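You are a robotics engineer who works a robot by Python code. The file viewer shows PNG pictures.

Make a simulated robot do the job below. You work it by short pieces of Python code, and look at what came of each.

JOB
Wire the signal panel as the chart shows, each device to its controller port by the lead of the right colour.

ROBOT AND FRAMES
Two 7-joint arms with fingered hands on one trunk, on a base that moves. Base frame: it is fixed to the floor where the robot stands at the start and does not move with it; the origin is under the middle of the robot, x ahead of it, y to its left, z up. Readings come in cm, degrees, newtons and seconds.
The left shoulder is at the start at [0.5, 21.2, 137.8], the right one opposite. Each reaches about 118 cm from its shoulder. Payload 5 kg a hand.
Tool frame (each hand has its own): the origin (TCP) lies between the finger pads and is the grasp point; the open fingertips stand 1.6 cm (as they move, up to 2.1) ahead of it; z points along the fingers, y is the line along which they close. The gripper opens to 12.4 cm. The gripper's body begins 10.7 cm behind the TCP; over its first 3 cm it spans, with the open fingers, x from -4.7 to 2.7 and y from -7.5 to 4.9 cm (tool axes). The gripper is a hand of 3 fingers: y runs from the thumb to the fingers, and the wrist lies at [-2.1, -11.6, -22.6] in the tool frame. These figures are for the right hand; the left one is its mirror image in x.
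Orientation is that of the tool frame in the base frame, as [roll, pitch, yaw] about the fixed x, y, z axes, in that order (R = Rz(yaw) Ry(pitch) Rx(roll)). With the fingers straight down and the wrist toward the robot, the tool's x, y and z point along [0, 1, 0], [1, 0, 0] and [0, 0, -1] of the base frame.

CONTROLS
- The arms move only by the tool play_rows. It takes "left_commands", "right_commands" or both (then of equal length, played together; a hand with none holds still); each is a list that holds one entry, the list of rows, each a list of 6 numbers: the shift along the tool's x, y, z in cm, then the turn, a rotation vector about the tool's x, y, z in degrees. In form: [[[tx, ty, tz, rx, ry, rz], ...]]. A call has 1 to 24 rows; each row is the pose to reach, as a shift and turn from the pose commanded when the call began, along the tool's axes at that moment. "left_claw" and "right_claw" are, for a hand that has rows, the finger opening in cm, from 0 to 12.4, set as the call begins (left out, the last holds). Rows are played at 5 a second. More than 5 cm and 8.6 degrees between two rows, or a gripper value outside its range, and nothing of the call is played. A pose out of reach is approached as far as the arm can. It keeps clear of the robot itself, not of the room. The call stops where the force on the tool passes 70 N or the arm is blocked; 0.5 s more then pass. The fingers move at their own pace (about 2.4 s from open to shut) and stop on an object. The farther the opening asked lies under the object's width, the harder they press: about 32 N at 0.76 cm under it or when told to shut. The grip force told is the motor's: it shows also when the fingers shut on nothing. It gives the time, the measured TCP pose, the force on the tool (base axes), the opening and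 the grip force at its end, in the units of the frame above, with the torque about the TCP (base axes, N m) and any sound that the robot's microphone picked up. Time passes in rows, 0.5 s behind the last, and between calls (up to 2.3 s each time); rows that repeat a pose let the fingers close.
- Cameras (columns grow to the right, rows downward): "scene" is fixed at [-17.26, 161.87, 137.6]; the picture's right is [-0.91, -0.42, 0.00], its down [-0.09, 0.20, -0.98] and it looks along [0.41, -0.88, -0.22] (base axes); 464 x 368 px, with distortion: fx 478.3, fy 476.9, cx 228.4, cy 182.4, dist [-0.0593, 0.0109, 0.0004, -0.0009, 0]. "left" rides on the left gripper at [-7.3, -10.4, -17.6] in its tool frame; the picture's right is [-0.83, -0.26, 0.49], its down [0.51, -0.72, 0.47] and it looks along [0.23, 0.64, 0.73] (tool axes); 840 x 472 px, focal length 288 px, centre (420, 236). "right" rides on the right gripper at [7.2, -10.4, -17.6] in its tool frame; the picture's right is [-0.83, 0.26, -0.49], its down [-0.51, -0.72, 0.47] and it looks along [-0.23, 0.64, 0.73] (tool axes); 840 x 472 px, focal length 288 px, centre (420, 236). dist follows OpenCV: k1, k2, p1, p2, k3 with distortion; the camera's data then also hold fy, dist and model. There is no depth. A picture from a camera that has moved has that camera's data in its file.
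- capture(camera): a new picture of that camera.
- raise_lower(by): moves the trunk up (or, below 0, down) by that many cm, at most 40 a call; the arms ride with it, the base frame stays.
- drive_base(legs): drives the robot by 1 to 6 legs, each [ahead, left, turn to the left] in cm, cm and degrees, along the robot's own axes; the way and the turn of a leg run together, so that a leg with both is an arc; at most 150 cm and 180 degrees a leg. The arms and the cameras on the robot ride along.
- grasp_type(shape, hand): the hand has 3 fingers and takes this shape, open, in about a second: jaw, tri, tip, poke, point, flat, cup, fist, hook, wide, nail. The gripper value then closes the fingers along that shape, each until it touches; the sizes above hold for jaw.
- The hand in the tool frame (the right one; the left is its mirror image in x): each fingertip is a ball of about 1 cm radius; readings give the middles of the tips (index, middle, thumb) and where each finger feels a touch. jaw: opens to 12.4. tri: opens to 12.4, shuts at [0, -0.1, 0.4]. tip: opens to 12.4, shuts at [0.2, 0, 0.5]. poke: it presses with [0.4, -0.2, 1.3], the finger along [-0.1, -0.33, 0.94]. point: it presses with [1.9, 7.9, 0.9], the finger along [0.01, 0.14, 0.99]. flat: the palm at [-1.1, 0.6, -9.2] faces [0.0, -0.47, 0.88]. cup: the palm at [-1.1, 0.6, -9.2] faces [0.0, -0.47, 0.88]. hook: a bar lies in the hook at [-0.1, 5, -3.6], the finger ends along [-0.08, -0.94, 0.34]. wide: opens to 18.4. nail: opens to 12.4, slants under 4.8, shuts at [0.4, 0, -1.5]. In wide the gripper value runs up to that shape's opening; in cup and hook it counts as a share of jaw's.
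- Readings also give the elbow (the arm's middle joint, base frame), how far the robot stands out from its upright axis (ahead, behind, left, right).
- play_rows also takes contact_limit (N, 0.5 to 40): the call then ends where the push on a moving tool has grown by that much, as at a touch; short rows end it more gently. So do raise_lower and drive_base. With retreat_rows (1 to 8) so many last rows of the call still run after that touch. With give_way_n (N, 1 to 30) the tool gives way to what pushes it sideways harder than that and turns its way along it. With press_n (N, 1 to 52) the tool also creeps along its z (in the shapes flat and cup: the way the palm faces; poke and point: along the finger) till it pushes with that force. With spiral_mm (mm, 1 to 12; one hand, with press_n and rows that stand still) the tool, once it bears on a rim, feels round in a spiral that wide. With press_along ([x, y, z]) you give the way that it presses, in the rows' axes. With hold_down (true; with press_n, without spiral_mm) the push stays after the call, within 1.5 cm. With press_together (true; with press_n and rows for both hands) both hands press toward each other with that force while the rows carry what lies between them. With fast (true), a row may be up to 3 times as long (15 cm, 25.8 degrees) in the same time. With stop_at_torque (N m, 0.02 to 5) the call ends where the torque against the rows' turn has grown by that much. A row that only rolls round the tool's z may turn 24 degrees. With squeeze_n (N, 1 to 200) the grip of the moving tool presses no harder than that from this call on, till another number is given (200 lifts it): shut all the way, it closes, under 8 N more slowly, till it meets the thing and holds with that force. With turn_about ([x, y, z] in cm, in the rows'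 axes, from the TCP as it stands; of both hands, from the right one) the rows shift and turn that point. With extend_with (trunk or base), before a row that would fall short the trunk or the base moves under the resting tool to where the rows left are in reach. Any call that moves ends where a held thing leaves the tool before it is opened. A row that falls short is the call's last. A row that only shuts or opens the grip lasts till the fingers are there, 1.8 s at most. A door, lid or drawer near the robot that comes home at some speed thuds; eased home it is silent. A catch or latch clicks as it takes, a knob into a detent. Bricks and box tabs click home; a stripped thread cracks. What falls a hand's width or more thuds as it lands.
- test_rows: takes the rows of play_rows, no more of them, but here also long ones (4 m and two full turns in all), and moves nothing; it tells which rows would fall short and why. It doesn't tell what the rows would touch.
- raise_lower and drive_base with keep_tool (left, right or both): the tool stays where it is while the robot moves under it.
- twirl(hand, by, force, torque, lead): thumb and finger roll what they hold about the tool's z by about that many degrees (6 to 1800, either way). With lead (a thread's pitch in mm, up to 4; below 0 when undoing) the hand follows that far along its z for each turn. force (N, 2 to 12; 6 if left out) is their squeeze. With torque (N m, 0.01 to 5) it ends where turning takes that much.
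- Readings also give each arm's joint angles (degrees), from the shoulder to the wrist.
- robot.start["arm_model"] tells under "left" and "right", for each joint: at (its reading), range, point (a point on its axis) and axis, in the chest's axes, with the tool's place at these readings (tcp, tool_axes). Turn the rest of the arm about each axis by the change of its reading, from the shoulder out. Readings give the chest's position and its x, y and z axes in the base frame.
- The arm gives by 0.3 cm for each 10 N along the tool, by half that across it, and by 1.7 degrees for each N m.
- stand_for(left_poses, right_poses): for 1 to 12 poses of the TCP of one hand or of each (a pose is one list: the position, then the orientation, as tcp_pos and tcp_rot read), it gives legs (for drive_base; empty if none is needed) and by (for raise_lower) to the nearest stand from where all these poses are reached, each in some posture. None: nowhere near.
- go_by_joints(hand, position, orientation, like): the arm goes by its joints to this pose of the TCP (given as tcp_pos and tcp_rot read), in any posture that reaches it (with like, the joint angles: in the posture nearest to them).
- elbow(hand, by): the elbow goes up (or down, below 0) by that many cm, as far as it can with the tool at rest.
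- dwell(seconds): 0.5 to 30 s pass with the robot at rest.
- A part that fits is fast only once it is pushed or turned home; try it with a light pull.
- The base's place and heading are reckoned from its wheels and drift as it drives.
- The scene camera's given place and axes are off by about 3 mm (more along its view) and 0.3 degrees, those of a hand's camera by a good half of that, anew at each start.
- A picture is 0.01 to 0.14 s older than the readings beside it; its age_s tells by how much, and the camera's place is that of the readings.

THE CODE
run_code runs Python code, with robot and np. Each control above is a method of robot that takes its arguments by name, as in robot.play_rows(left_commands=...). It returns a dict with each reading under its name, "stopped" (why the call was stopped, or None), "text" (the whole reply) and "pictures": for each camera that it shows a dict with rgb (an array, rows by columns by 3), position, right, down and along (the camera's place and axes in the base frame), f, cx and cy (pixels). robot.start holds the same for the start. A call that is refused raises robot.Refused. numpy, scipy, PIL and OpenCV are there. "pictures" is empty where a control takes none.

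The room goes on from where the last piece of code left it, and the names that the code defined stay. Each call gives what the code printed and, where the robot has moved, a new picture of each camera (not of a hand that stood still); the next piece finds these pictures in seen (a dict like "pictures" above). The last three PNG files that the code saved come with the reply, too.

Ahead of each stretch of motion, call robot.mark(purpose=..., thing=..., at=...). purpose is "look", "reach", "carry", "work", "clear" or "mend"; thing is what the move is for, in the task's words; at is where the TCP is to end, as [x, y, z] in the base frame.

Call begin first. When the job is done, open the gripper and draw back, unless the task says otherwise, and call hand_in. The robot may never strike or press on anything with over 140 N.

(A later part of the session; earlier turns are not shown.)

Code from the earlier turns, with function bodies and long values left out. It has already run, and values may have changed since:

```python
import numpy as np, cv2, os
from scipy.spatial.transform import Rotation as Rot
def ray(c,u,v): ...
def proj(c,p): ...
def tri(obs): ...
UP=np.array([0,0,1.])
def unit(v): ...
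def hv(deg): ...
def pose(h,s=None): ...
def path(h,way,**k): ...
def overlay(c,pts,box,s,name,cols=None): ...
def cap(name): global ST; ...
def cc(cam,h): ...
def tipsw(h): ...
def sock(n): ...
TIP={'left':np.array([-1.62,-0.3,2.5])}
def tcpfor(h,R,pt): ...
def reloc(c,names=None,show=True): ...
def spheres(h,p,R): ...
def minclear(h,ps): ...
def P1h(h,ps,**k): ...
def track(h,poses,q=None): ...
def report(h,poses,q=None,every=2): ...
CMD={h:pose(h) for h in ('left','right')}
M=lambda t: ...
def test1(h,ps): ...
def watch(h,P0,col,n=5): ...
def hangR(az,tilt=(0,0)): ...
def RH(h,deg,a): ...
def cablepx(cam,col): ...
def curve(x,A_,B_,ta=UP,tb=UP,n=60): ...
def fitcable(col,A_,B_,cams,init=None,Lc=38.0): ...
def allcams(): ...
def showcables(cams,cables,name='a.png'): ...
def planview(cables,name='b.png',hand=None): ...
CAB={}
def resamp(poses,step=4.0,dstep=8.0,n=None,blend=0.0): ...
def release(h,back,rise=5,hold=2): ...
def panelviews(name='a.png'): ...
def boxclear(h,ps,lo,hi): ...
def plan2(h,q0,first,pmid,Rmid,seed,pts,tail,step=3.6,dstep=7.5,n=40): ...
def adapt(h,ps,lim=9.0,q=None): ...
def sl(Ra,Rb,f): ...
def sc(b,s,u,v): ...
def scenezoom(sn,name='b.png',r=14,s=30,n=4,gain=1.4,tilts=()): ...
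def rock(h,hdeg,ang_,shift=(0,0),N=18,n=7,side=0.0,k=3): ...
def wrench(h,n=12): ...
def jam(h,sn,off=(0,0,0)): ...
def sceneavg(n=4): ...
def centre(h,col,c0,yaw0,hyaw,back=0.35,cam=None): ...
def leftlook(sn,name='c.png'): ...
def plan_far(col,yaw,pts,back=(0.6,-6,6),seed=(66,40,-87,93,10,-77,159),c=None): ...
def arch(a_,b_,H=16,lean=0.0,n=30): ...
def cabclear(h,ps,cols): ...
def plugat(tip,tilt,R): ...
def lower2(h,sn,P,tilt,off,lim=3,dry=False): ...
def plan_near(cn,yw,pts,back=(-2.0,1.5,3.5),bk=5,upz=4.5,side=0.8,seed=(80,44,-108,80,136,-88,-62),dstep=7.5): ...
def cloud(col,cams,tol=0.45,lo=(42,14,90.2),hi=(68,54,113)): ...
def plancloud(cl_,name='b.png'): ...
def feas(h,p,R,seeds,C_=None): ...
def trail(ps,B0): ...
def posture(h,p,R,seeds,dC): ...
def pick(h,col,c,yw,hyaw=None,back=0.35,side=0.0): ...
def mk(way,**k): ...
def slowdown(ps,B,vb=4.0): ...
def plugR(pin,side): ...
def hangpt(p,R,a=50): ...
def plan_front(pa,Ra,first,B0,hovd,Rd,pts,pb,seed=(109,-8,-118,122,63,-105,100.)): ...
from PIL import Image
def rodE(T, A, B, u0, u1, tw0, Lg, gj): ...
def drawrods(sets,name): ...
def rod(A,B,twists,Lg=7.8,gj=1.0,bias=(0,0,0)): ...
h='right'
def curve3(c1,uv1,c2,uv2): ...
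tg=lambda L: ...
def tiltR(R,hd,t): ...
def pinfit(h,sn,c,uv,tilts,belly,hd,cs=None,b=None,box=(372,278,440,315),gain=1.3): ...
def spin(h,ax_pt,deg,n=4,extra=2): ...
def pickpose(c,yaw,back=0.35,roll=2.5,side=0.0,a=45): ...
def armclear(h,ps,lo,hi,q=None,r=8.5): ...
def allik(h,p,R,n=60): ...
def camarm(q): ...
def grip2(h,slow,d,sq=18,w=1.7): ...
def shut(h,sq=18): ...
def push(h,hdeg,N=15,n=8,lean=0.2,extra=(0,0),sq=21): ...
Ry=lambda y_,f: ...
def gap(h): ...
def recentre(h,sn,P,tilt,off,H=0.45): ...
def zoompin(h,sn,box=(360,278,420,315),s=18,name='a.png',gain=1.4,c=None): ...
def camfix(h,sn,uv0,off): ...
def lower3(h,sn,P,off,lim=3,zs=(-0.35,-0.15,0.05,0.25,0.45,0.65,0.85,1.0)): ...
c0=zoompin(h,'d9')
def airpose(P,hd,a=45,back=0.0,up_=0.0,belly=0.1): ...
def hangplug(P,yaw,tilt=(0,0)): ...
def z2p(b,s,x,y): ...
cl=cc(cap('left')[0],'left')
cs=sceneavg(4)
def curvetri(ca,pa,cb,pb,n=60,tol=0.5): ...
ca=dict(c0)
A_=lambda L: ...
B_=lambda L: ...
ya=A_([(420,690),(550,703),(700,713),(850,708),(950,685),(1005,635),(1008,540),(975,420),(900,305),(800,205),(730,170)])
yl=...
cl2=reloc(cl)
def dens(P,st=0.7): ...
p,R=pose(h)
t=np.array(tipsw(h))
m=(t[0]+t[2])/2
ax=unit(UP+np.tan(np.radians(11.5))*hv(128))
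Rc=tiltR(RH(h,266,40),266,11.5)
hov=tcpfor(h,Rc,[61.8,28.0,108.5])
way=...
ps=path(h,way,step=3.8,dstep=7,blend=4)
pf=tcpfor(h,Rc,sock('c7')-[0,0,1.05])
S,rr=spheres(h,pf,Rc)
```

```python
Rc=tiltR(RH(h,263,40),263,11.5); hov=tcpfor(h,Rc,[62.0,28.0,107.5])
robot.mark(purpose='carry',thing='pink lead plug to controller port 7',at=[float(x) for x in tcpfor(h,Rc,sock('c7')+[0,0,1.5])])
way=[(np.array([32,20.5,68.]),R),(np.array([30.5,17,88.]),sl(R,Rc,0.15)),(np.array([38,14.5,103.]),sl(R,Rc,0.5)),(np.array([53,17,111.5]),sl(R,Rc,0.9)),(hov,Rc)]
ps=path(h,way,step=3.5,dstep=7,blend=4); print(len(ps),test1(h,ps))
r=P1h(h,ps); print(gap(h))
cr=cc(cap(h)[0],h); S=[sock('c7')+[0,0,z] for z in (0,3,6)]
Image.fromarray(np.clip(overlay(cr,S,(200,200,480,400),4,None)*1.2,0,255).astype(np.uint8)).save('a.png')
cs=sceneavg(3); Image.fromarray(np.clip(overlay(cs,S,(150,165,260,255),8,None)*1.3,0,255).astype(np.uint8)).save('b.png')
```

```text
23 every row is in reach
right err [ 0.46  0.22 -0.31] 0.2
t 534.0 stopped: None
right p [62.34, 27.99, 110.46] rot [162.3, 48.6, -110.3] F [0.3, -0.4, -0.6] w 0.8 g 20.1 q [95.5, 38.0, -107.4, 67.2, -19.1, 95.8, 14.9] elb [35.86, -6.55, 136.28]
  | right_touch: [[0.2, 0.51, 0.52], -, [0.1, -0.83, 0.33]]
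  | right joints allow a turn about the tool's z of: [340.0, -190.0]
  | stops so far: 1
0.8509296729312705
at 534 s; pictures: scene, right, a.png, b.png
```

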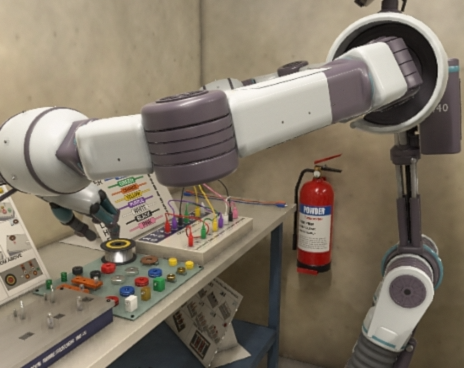

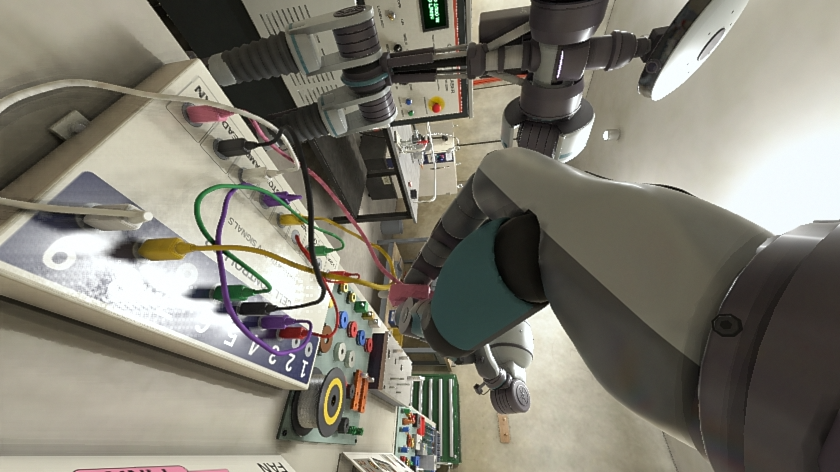

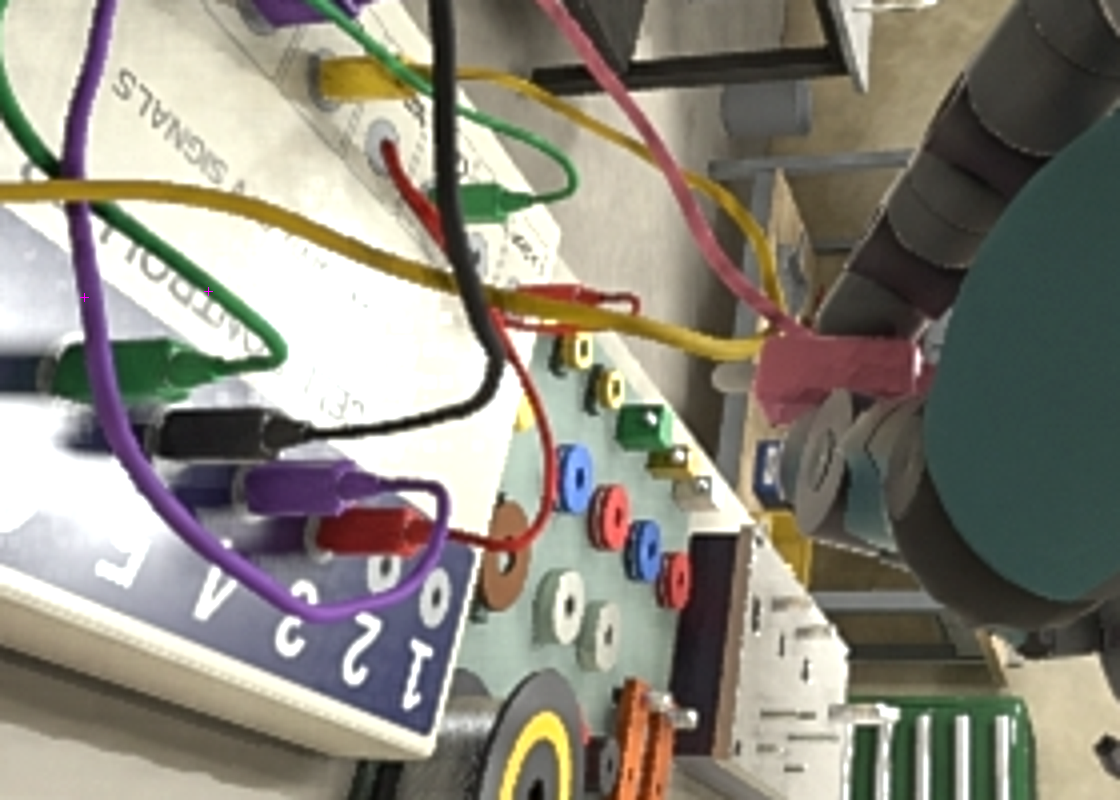

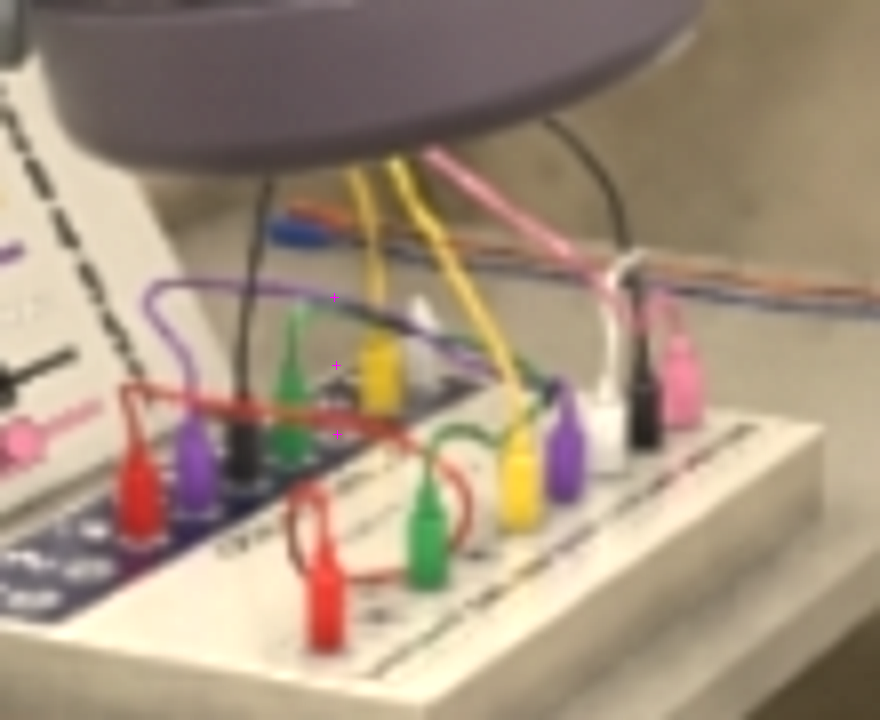

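```python
cr=cc(cap(h)[0],h); cr2=reloc(cr); off=cr2['position']-cr['position']; print(cr2['position'])
S=[sock('c7')+[0,0,z] for z in range(0,12,1)]
Image.fromarray(np.clip(overlay(cr2,S,(130,150,370,370),5,None)*1.0,0,255).astype(np.uint8)).save('a.png')
C_=lambda L:[z2p((200,200),4,x,y) for x,y in L]
gA=A_([(350,250),(347,350),(350,450),(358,530),(372,580),(395,597),(440,578),(468,550),(440,530),(390,525)])
pA=A_([(337,250),(365,400),(385,490),(405,560),(430,640),(450,700),(465,755),(495,720),(493,620),(480,510),(455,440)])
print('green'); curvetri(cr2,C_([(2,90),(30,140),(100,205),(170,255),(240,310),(280,345),(250,365)]),ca,gA)
print('purple'); curvetri(cr2,C_([(100,20),(75,130),(80,230),(95,330),(120,440),(190,530),(300,605),(400,590),(440,520)]),ca,pA)
```

```text
reloc [('c1', [0.08, -0.39])] [-0.    0.05  0.1   0.09  0.02 -0.01] 0.05387596146834995
[ 71.62   8.73 114.24]
green
[200.1 222.1] [([58.0, 23.2, 93.8], np.float64(0.01)), ([57.5, 23.5, 93.8], np.float64(0.49))]
[207.1 234.6] [([58.5, 24.2, 93.8], np.float64(0.01))]
[224.6 250.9] [([58.4, 26.6, 93.5], np.float64(0.0)), ([59.2, 25.6, 94.7], np.float64(0.01)), ([58.5, 26.4, 94.0], np.float64(0.27))]
[242.1 263.4] [([58.1, 29.2, 93.2], np.float64(0.01)), ([59.6, 27.0, 95.4], np.float64(0.01)), ([58.9, 28.0, 94.4], np.float64(0.01))]
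[259.6 277.1] [([58.0, 32.1, 93.1], np.float64(0.01)), ([59.9, 28.9, 96.0], np.float64(0.01)), ([59.5, 29.5, 95.4], np.float64(0.01))]
[269.6 285.9] [([58.0, 34.0, 93.0], np.float64(0.0)), ([60.2, 30.0, 96.3], np.float64(0.02))]
[262.1 290.9] [([59.1, 33.1, 93.1], np.float64(0.0)), ([60.7, 30.0, 95.8], np.float64(0.01)), ([60.2, 31.0, 94.9], np.float64(0.01))]
purple
[224.6 204.6] [([55.0, 24.4, 93.5], np.float64(0.0)), ([57.0, 22.5, 96.0], np.float64(0.01))]
[218.4 232.1] [([58.2, 24.4, 94.5], np.float64(0.0)), ([59.4, 23.0, 96.3], np.float64(0.0))]
[219.6 257.1] [([60.2, 24.9, 95.3], np.float64(0.0)), ([60.9, 24.0, 96.4], np.float64(0.02))]
[223.4 282.1] [([62.0, 25.8, 95.8], np.float64(0.0)), ([62.2, 25.5, 96.2], np.float64(0.01))]
[229.6 309.6] [([63.5, 27.3, 96.1], np.float64(0.12))]
[247.1 332.1] [([64.6, 29.6, 96.3], np.float64(0.0))]
[274.6 350.9] [([64.7, 34.7, 95.7], np.float64(0.0)), ([65.3, 32.3, 97.3], np.float64(0.0))]
[299.6 347.1] [([62.5, 41.2, 94.1], np.float64(0.01)), ([64.0, 35.7, 97.5], np.float64(0.0))]
[309.6 329.6] [([59.4, 44.1, 93.0], np.float64(0.01)), ([61.7, 37.3, 97.1], np.float64(0.0))]
at 534 s; pictures: a.png
```

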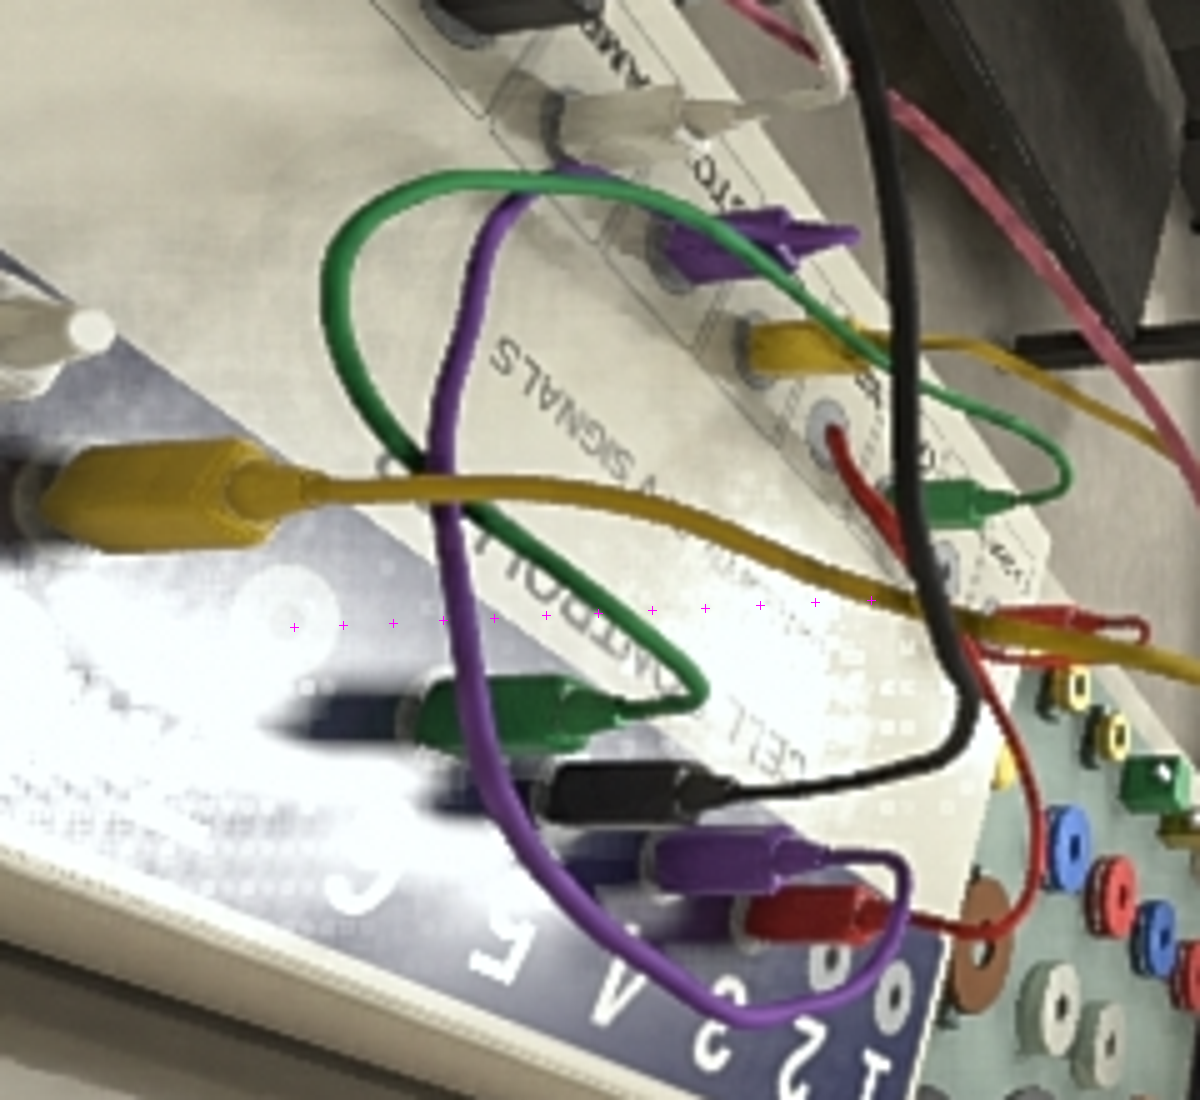

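```python
D_=lambda L:[z2p((130,150),5,x,y) for x,y in L]
bA1=A_([(670,200),(760,290),(850,410),(930,540),(975,660),(980,767)]); bA2=A_([(860,767),(790,695),(700,620),(600,545),(500,490),(390,468)])
bl=D_([(875,100),(895,250),(905,400),(915,520),(940,610),(968,690),(960,745),(920,770),(850,785),(780,792)])
print('out'); curvetri(cr2,bl,ca,bA1); print('back'); curvetri(cr2,bl[4:],ca,bA2)
cs=sceneavg(3); print('scene'); curvetri(cr2,bl[5:],cs,[z2p((150,165),8,x,y) for x,y in [(242,420),(243,350),(250,270),(268,180)]])
print('yellow'); curvetri(cr2,D_([(400,490),(550,490),(700,525),(830,585),(950,620),(1100,645),(1190,665)]),cs,[z2p((150,165),8,x,y) for x,y in [(378,330),(376,260),(368,210),(350,165)]])
Image.fromarray(np.asarray(cap('left')[0]['rgb'])).crop((240,340,440,472)).resize((1200,792),Image.BICUBIC).save('a.png')
```

```text
out
[304.6 169.6] [([50.6, 24.8, 99.9], np.float64(0.3)), ([52.4, 23.3, 101.4], np.float64(0.49)), ([52.7, 23.0, 101.6], np.float64(0.49)), ([53.0, 22.8, 101.8], np.float64(0.49)), ([53.3, 22.6, 102.0], np.float64(0.49)), ([53.6, 22.3, 102.2], np.float64(0.49)), ([57.1, 19.9, 104.1], np.float64(0.0))]
[308.6 199.6] [([59.1, 20.7, 104.5], np.float64(0.0))]
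[310.6 229.6] []
[312.6 253.6] []
[317.6 271.6] []
[323.2 287.6] []
[321.6 298.6] []
[313.6 303.6] []
[299.6 306.6] []
[285.6 308. ] []
back
[317.6 271.6] [([61.0, 26.6, 102.9], np.float64(0.0))]
[323.2 287.6] [([61.2, 28.7, 102.5], np.float64(0.0))]
[321.6 298.6] [([61.1, 31.1, 101.2], np.float64(0.0))]
[313.6 303.6] [([60.7, 33.0, 99.4], np.float64(0.01))]
[299.6 306.6] [([60.3, 34.5, 97.0], np.float64(0.0))]
[285.6 308. ] [([60.3, 34.9, 95.2], np.float64(0.0))]
scene
[323.2 287.6] []
[321.6 298.6] [([56.1, 41.7, 95.0], np.float64(0.02)), ([57.8, 38.5, 97.0], np.float64(0.15)), ([58.1, 37.8, 97.4], np.float64(0.16)), ([58.3, 37.4, 97.6], np.float64(0.16)), ([58.6, 36.9, 97.9], np.float64(0.17)), ([58.8, 36.4, 98.1], np.float64(0.17)), ([59.0, 35.9, 98.4], np.float64(0.18)), ([59.2, 35.5, 98.7], np.float64(0.18)), ([61.4, 30.6, 101.5], np.float64(0.03))]
[313.6 303.6] [([58.5, 37.7, 96.5], np.float64(0.05)), ([58.8, 37.2, 96.8], np.float64(0.04)), ([59.0, 36.6, 97.1], np.float64(0.03)), ([59.3, 36.0, 97.5], np.float64(0.02)), ([59.6, 35.5, 97.8], np.float64(0.01)), ([59.8, 34.9, 98.2], np.float64(0.0)), ([60.0, 34.5, 98.4], np.float64(0.0)), ([60.3, 33.9, 98.8], np.float64(0.0)), ([60.6, 33.2, 99.2], np.float64(0.01)), ([60.9, 32.6, 99.6], np.float64(0.03)), ([61.2, 31.9, 100.0], np.float64(0.05)), ([61.4, 31.2, 100.4], np.float64(0.07)), ([61.7, 30.5, 100.9], np.float64(0.09)), ([62.0, 29.8, 101.3], np.float64(0.11))]
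[299.6 306.6] [([59.6, 36.0, 95.9], np.float64(0.07)), ([59.8, 35.6, 96.2], np.float64(0.06)), ([60.0, 35.1, 96.5], np.float64(0.05)), ([60.2, 34.6, 96.9], np.float64(0.04)), ([60.4, 34.1, 97.2], np.float64(0.03)), ([60.7, 33.6, 97.6], np.float64(0.02)), ([60.9, 33.1, 97.9], np.float64(0.01)), ([61.1, 32.7, 98.2], np.float64(0.0)), ([61.3, 32.3, 98.5], np.float64(0.01)), ([61.5, 31.6, 98.9], np.float64(0.03)), ([61.8, 31.0, 99.3], np.float64(0.05)), ([62.1, 30.3, 99.8], np.float64(0.07)), ([62.3, 29.7, 100.2], np.float64(0.09)), ([62.6, 29.0, 100.6], np.float64(0.11))]
[285.6 308. ] [([60.4, 34.6, 95.4], np.float64(0.01)), ([60.5, 34.2, 95.6], np.float64(0.0)), ([60.7, 33.9, 95.9], np.float64(0.0)), ([60.9, 33.5, 96.2], np.float64(0.01)), ([61.1, 33.0, 96.5], np.float64(0.02)), ([61.3, 32.5, 96.9], np.float64(0.03)), ([61.6, 31.9, 97.3], np.float64(0.04)), ([61.8, 31.4, 97.7], np.float64(0.05)), ([62.0, 31.0, 98.0], np.float64(0.04)), ([62.3, 30.2, 98.6], np.float64(0.01)), ([62.5, 29.8, 98.9], np.float64(0.0)), ([62.7, 29.3, 99.2], np.float64(0.01)), ([63.0, 28.5, 99.8], np.float64(0.04)), ([63.2, 27.9, 100.2], np.float64(0.06)), ([63.5, 27.3, 100.7], np.float64(0.08))]
yellow
[209.6 247.6] [([59.5, 24.7, 94.2], np.float64(0.1)), ([59.7, 24.5, 94.5], np.float64(0.08)), ([59.9, 24.2, 94.8], np.float64(0.06)), ([60.1, 23.8, 95.3], np.float64(0.03)), ([60.3, 23.6, 95.6], np.float64(0.01)), ([60.4, 23.4, 95.8], np.float64(0.0)), ([60.6, 23.1, 96.2], np.float64(0.02)), ([60.9, 22.7, 96.7], np.float64(0.03)), ([61.1, 22.5, 96.9], np.float64(0.03)), ([61.2, 22.3, 97.1], np.float64(0.03)), ([61.3, 22.1, 97.3], np.float64(0.02)), ([61.5, 22.0, 97.6], np.float64(0.02)), ([61.7, 21.7, 97.9], np.float64(0.01)), ([61.9, 21.4, 98.2], np.float64(0.0))]
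[239.6 247.6] [([58.3, 26.7, 94.8], np.float64(0.18)), ([59.0, 25.7, 95.8], np.float64(0.11)), ([59.6, 24.8, 96.9], np.float64(0.04)), ([59.8, 24.6, 97.1], np.float64(0.04)), ([59.9, 24.4, 97.3], np.float64(0.04)), ([60.1, 24.2, 97.5], np.float64(0.04)), ([60.2, 24.0, 97.7], np.float64(0.04)), ([60.4, 23.8, 97.9], np.float64(0.05)), ([60.5, 23.6, 98.1], np.float64(0.05)), ([60.7, 23.4, 98.4], np.float64(0.05)), ([60.9, 23.1, 98.7], np.float64(0.06))]
[269.6 254.6] [([57.0, 29.5, 95.4], np.float64(0.04)), ([57.2, 29.3, 95.6], np.float64(0.05)), ([57.4, 28.9, 96.0], np.float64(0.07)), ([57.6, 28.5, 96.3], np.float64(0.09)), ([57.9, 28.2, 96.6], np.float64(0.11)), ([58.1, 27.8, 97.0], np.float64(0.13)), ([58.4, 27.4, 97.3], np.float64(0.15)), ([58.6, 27.0, 97.6], np.float64(0.17)), ([58.8, 26.7, 97.9], np.float64(0.16)), ([59.0, 26.5, 98.1], np.float64(0.16)), ([59.1, 26.3, 98.3], np.float64(0.15)), ([59.3, 26.1, 98.5], np.float64(0.15)), ([59.5, 25.8, 98.7], np.float64(0.14)), ([59.6, 25.6, 98.9], np.float64(0.14)), ([59.8, 25.4, 99.1], np.float64(0.13)), ([60.6, 24.5, 100.0], np.float64(0.0))]
[295.6 266.6] [([60.5, 26.0, 101.3], np.float64(0.28))]
[319.6 273.6] []
[349.6 278.6] []
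[367.6 282.6] []
at 534 s; pictures: a.png
```

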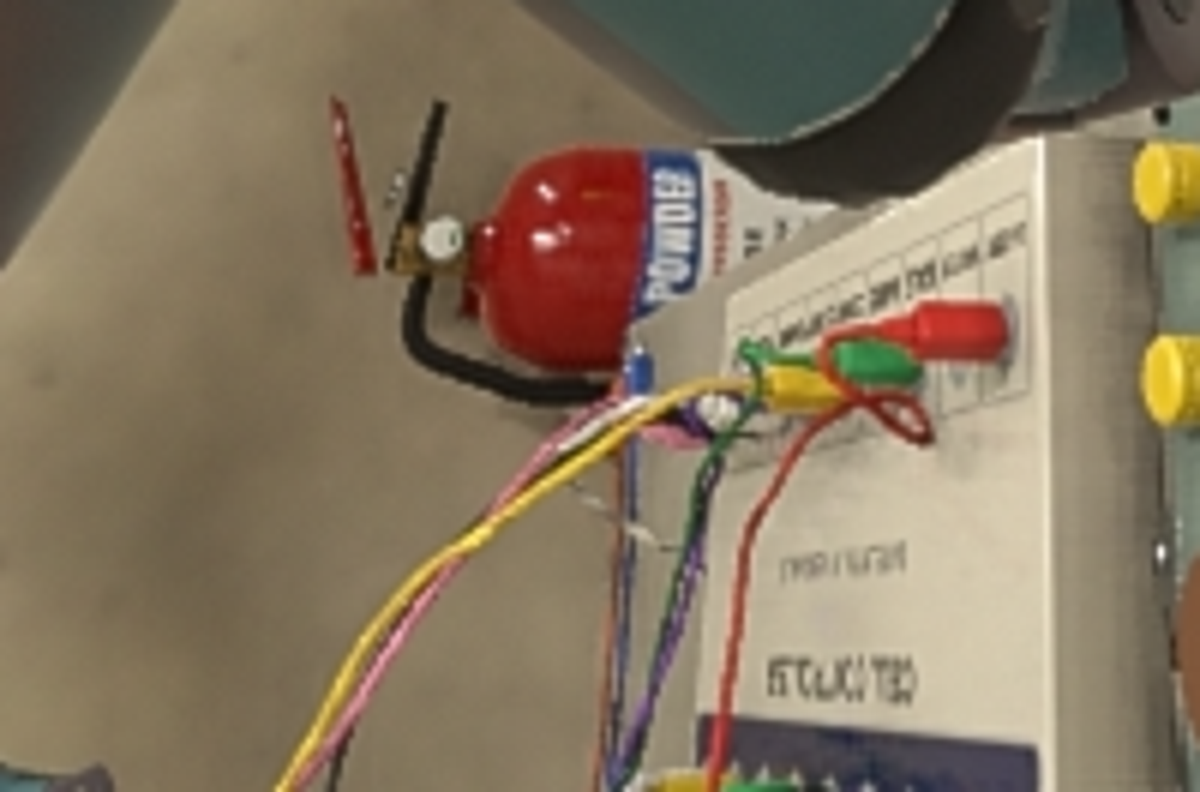

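```python
p,R=pose(h); print(proj(cr,p+R@TIP[h]))
o,d=ray(cr,378.0,293.9); P0=p+R@TIP[h]; Pn=o+d*((P0-o)@d)/(d@d); TIP[h]=R.T@(Pn-p); print(TIP[h])
off=np.array([-0.05,0.1,0.03]); Rc=CMD[h][1]
pins=[(62.7,28.4,104.5),(62.7,28.4,101),(62.0,28.3,97.3),(61.9,28.2,93.2),(61.2,27.9,91.9)]+[tuple(sock('c7')+[0,0,1.7])]
ps=path(h,[(tcpfor(h,Rc,np.array(q)-off),Rc) for q in pins],step=1.0,blend=0.8); print(len(ps),test1(h,ps),minclear(h,ps))
r=P1h(h,ps,contact_limit=5); print(gap(h))
c0=zoompin(h,'c7',box=(345,270,435,325),s=12,gain=1.0); cs,b=scenezoom('c7',n=6,r=18,s=24)
```

```text
[376.68 297.18]
[ 2.31 -0.51  2.12]
18 every row is in reach {'chart': (4.4, 22, 14), 'wall': (12.0, 22, 3), 'panel': (2.9, 0, 16), 'table': (6.8, 0, 17)}
right err [0.   0.01 0.02] 0.0
t 541.2 stopped: None
right p [60.32, 27.3, 94.86] rot [162.3, 48.6, -110.3] F [1.1, 0.5, 1.0] w 0.79 g 19.9 q [84.7, 35.0, -109.7, 60.8, -22.5, 92.5, 4.3] elb [36.0, -4.17, 128.37]
  | right_touch: [[0.19, 0.51, 0.54], -, [0.16, -0.91, 0.23]]
  | right joints allow a turn about the tool's z of: [350.0, -330.0]
  | stops so far: 1
0.8649258280102123
at 541 s; pictures: scene, right, a.png, b.png
```

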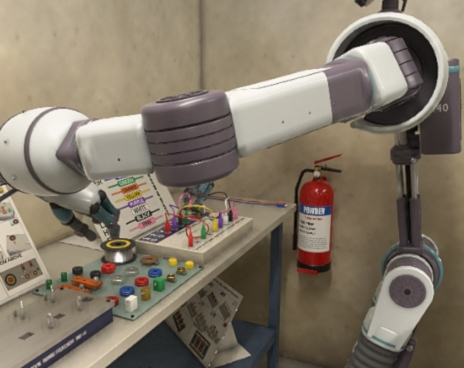

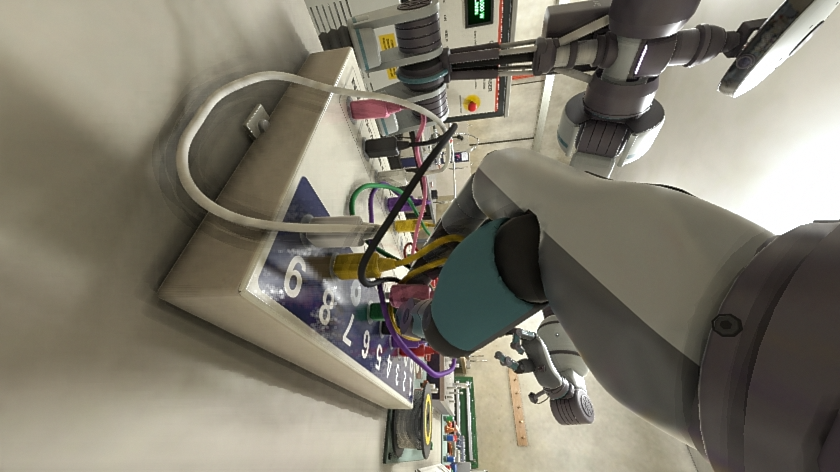

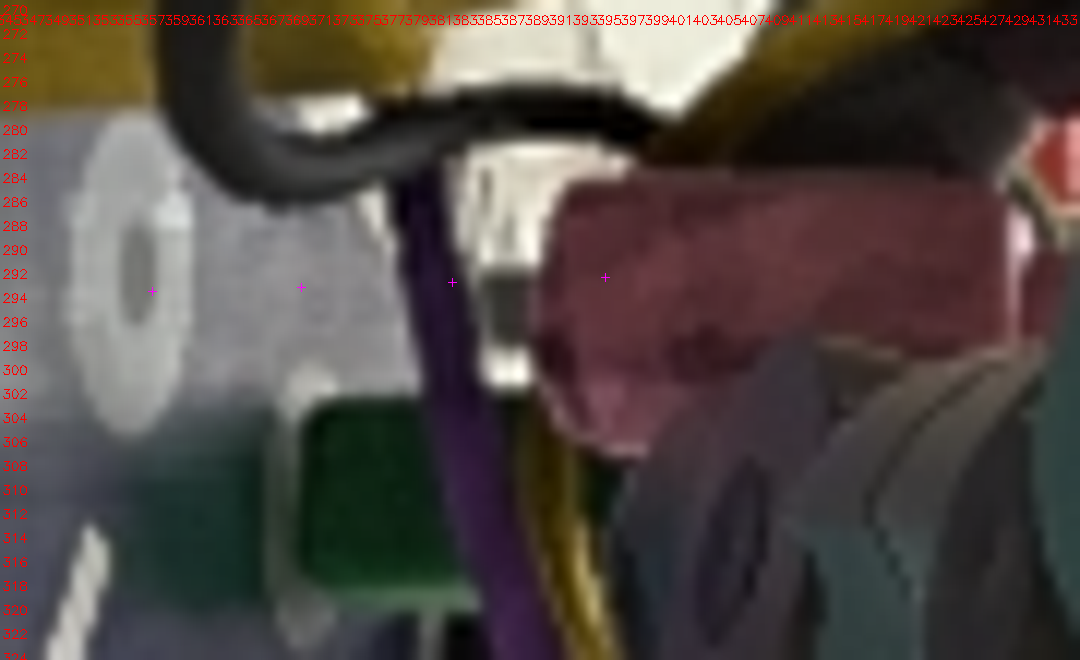

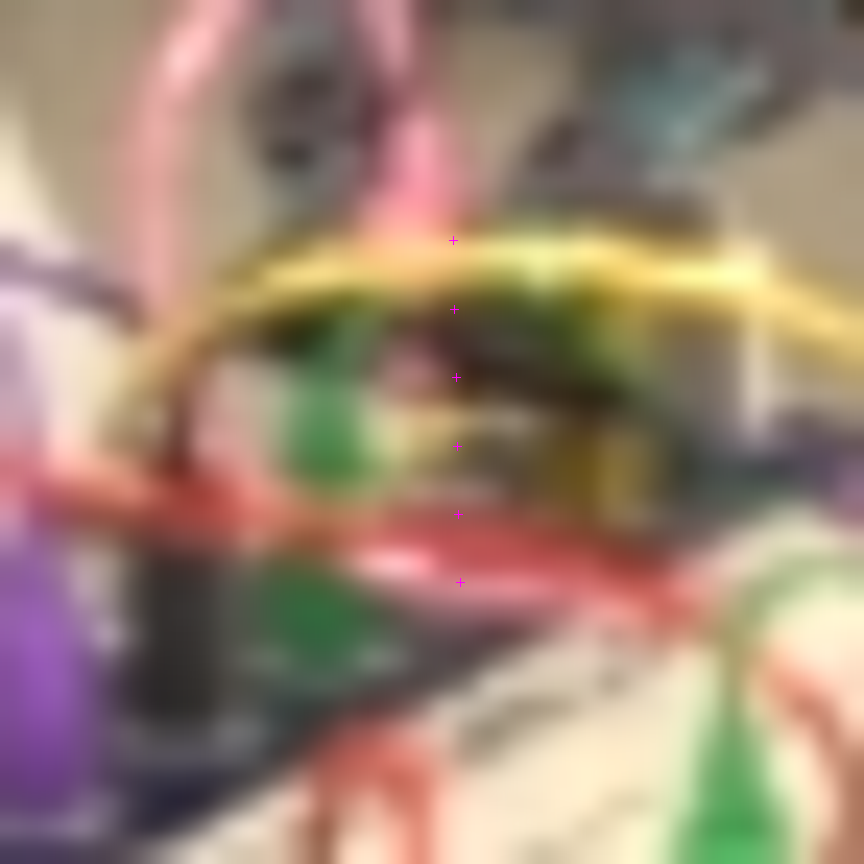

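```python
c=camfix(h,'c7',(355.3,291.8),(-0.05,0.1,0.03))
o_,off2=pinfit(h,'c7',c,(377.6,295.0),[(1,0),(3,-4),(-1,4)],[0.05,0.05,0.05],263,cs,b,box=(350,272,436,312),gain=1.5)
print(pose(h)[0]+pose(h)[1]@TIP[h]+off2-sock('c7'))
```

```text
(1, 0) 0.05 pin [0.22 0.21 1.75] len 2.87 miss [-0.12 -0.05  0.  ]
(3, -4) 0.05 pin [0.12 0.42 1.68] len 2.95 miss [-0.11 -0.05  0.  ]
(-1, 4) 0.05 pin [0.31 0.02 1.82] len 2.80 miss [-0.12 -0.06  0.  ]
mid [0.38 0.22 4.61] off [0.08 0.21 0.1 ]
[0.13 0.12 1.79]
at 541 s; pictures: a.png, b.png
```

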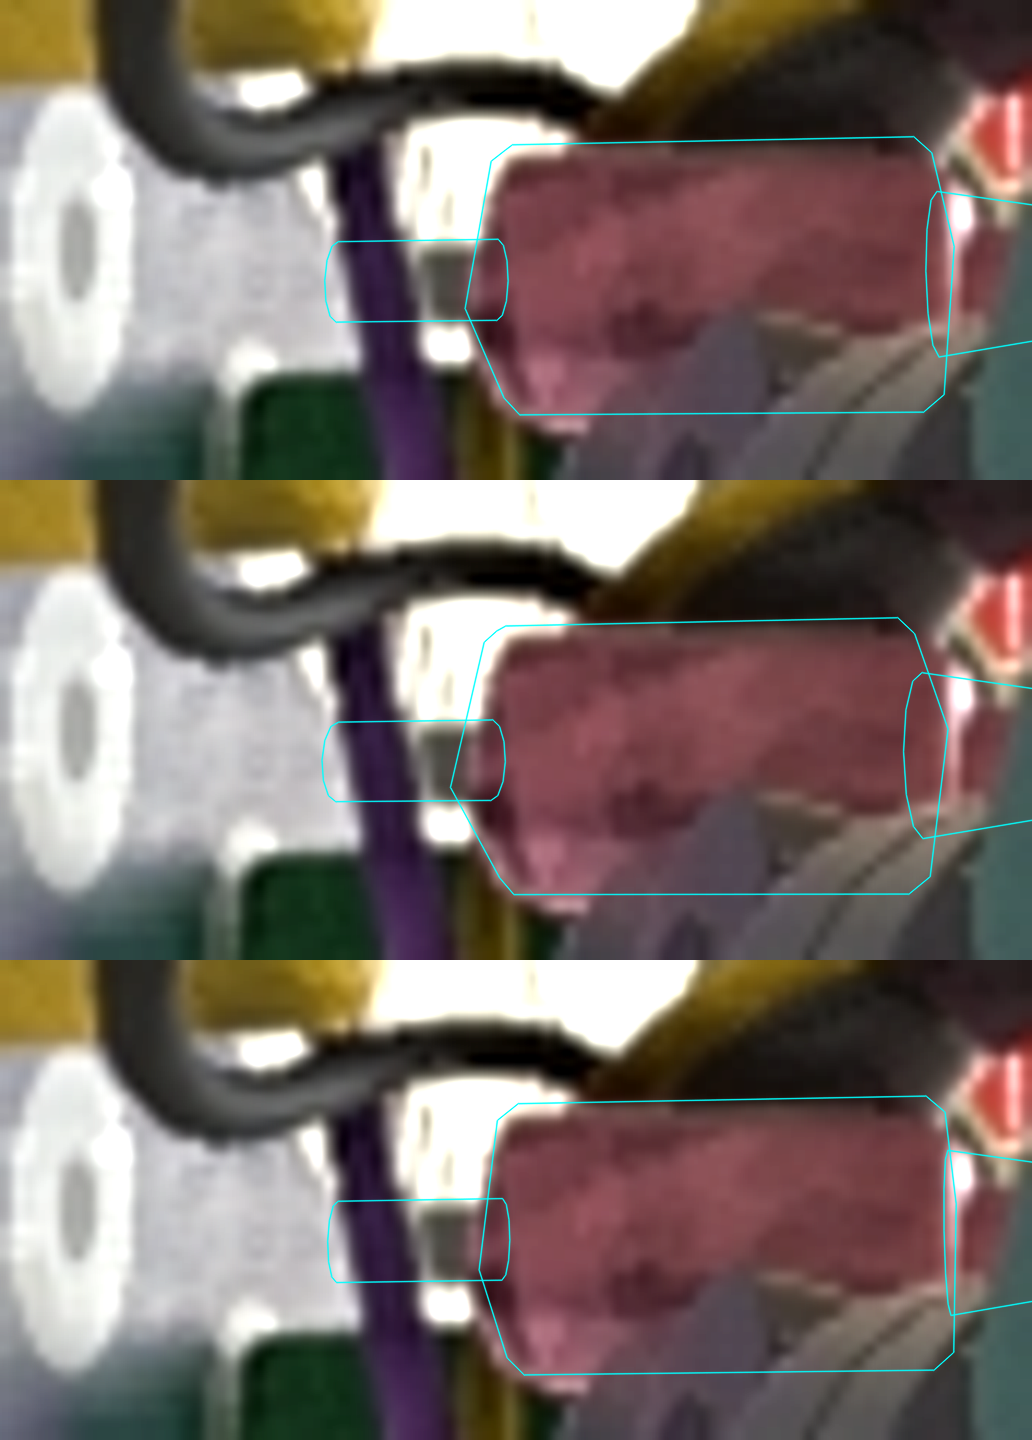

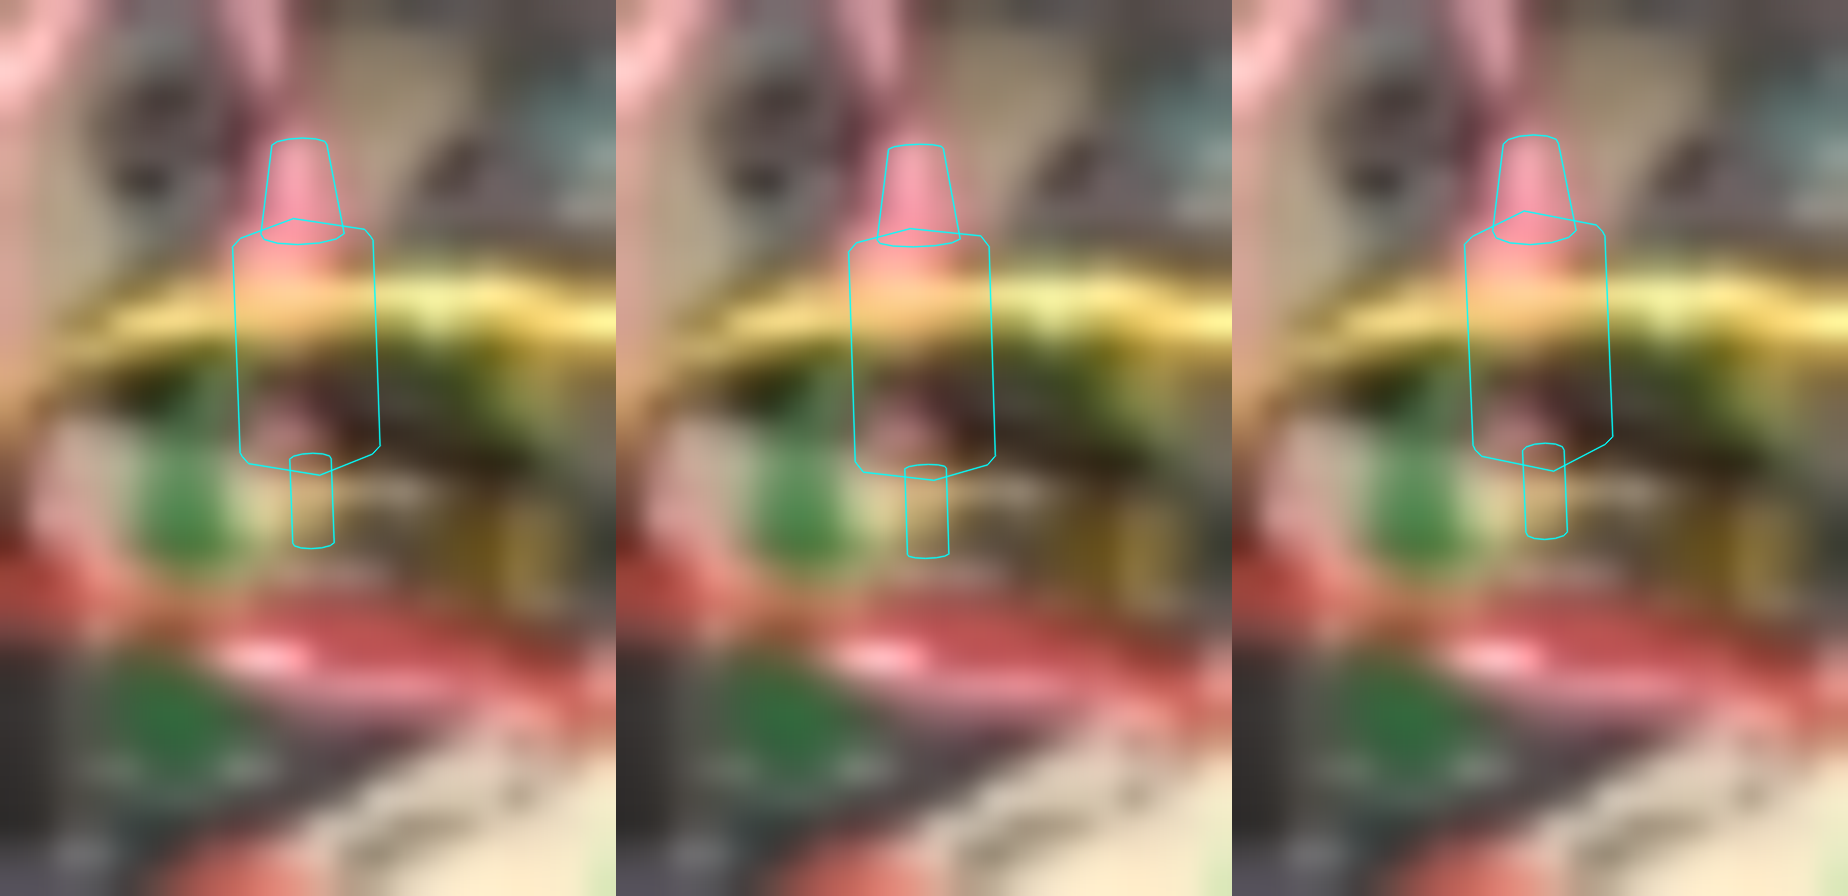

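```python
robot.mark(purpose='work',thing='pink lead plug into controller port 7',at=[60.0,27.3,92.2])
P=np.array([0.3,0.08,1.82]); p,R=pose(h); TIP[h]=R.T@(sock('c7')+P-off2-p); print(TIP[h])
R2=Rot.from_rotvec(np.radians([1.5,-1.5,0])).as_matrix()@R
ps=[(tcpfor(h,Ri,sock('c7')+np.array(q)-off2),Ri) for q,Ri in [((0.1,-0.4,1.7),sl(R,R2,0.5)),((0,-0.5,1.1),R2),((0,-0.4,0.55),R2),((0,0,0.42),R2)]]
r=P1h(h,ps,contact_limit=4)
c0=zoompin(h,'c7',box=(360,274,420,314),s=18,gain=1.5); cs,b=scenezoom('c7',n=4,r=18,s=24)
```

```text
[ 2.27 -0.67  2.06]
right err [ 0.07 -0.03 -0.04] 0.17
t 542.6 stopped: None
right p [60.01, 27.11, 93.41] rot [163.7, 50.5, -109.4] F [-0.1, 0.7, 2.0] w 0.79 g 19.9 q [83.2, 35.5, -109.0, 60.9, -23.1, 91.5, 1.8] elb [35.6, -4.56, 127.49]
  | right_touch: [[0.22, 0.51, 0.56], -, [0.13, -0.92, 0.27]]
  | right joints allow a turn about the tool's z of: [350.0, -330.0]
  | stops so far: 1
at 543 s; pictures: scene, right, a.png, b.png
```

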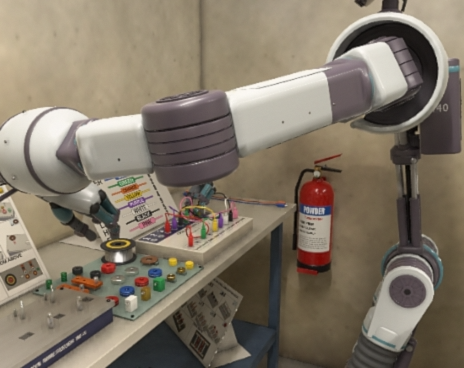

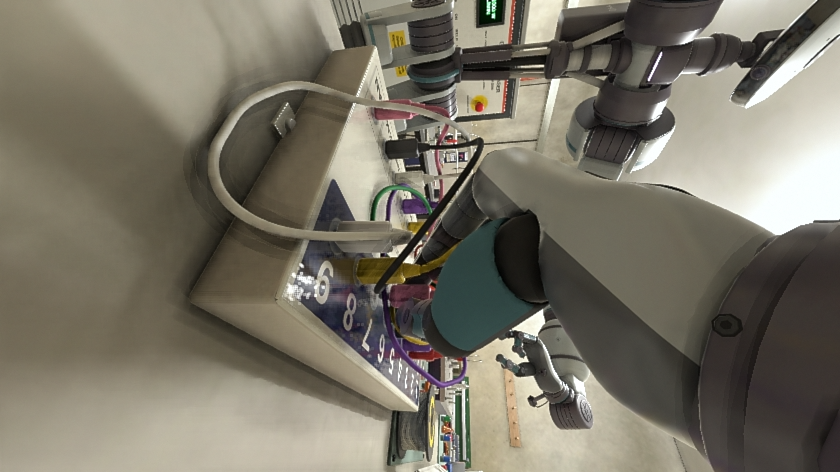

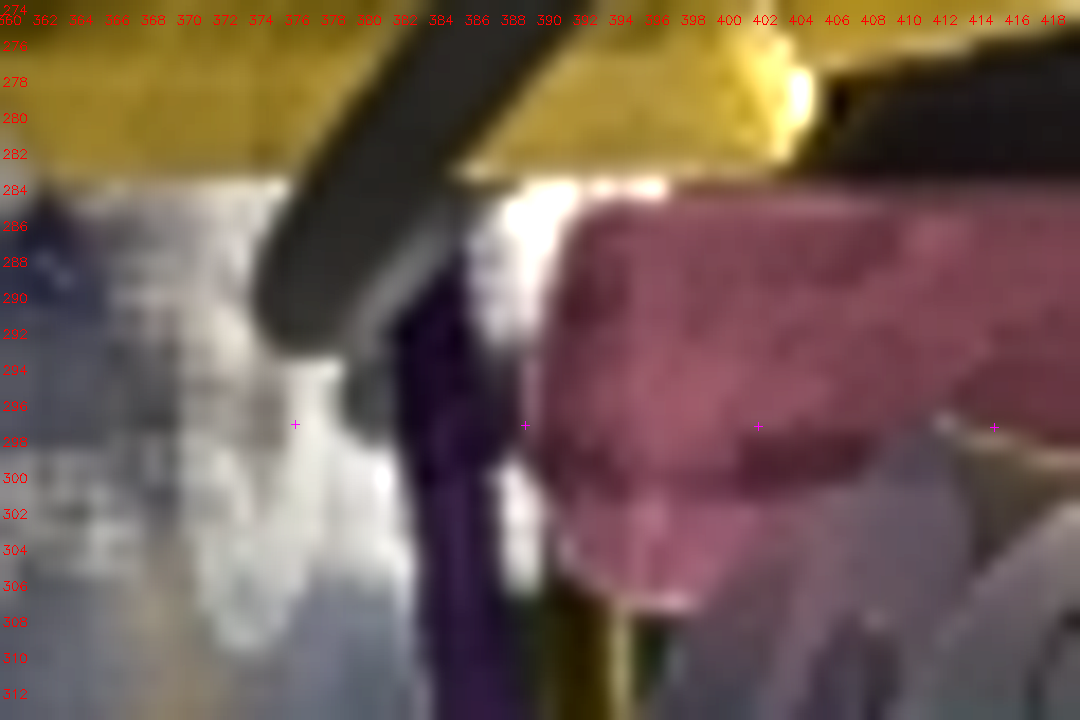

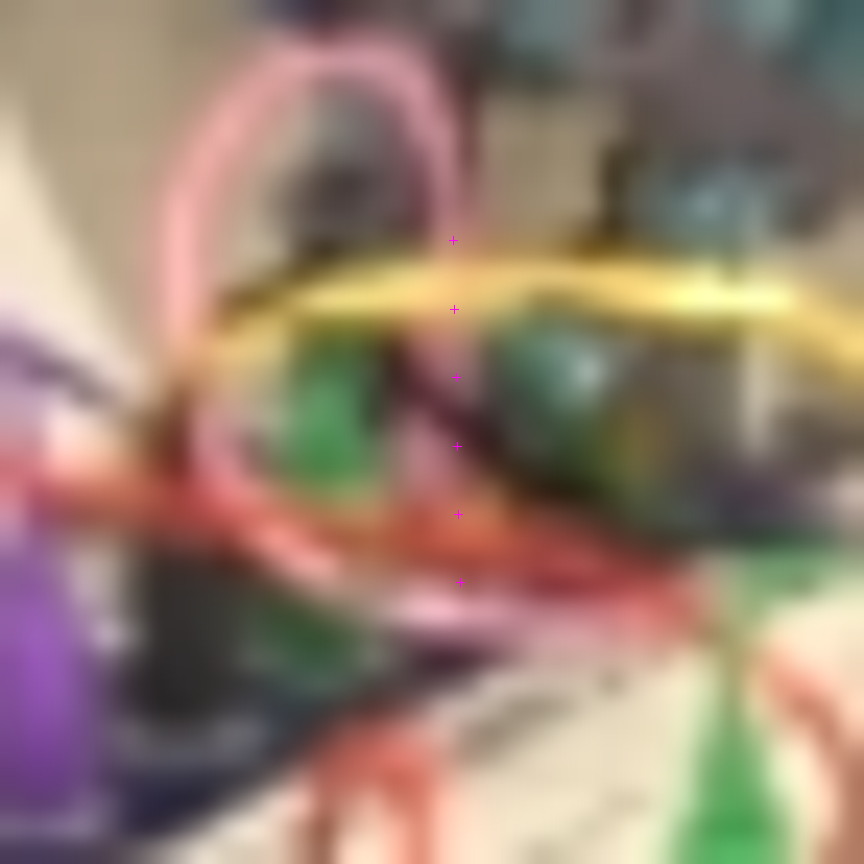

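```python
p,R=CMD[h]
ps=[(p-np.array([0,0,z]),R) for z in (0.25,0.45,0.65,0.85,1.05,1.25,1.45)]
r=P1h(h,ps,contact_limit=4); CMD[h]=(pose(h)[0],R); print(pose(h)[0]+pose(h)[1]@TIP[h]+off2-sock('c7'))
c0=zoompin(h,'c7',box=(360,274,420,314),s=18,gain=1.7); jam(h,'c7',off2)
```

```text
right err [ 0.21 -0.16  1.14] 0.17
t 544.3 stopped: stopped in row 6 (right hand): the force on the tool changed by as much as was asked; the commanded pose now lies on the row's line, as far along as the tool got
right p [60.15, 26.98, 93.14] rot [163.7, 50.5, -109.4] F [0.0, 0.2, 0.8] w 0.79 g 19.9 q [82.9, 35.3, -108.8, 60.4, -23.3, 91.7, 1.7] elb [35.72, -4.52, 127.4]
  | right_touch: [[0.26, 0.47, 0.52], -, [0.06, -0.95, 0.26]]
  | right joints allow a turn about the tool's z of: [350.0, -330.0]
  | stops so far: 1
  | stopped in row 6 (right hand): the force on the tool changed by as much as was asked; the commanded pose now lies on the row's line, as far along as the tool got
[ 0.21 -0.16  0.11]
F [0.  0.2 0.8] T [-3.  1. -3.] top pressed toward (N cm): [-0.9 -4. ]
at 544 s; pictures: scene, a.png
```

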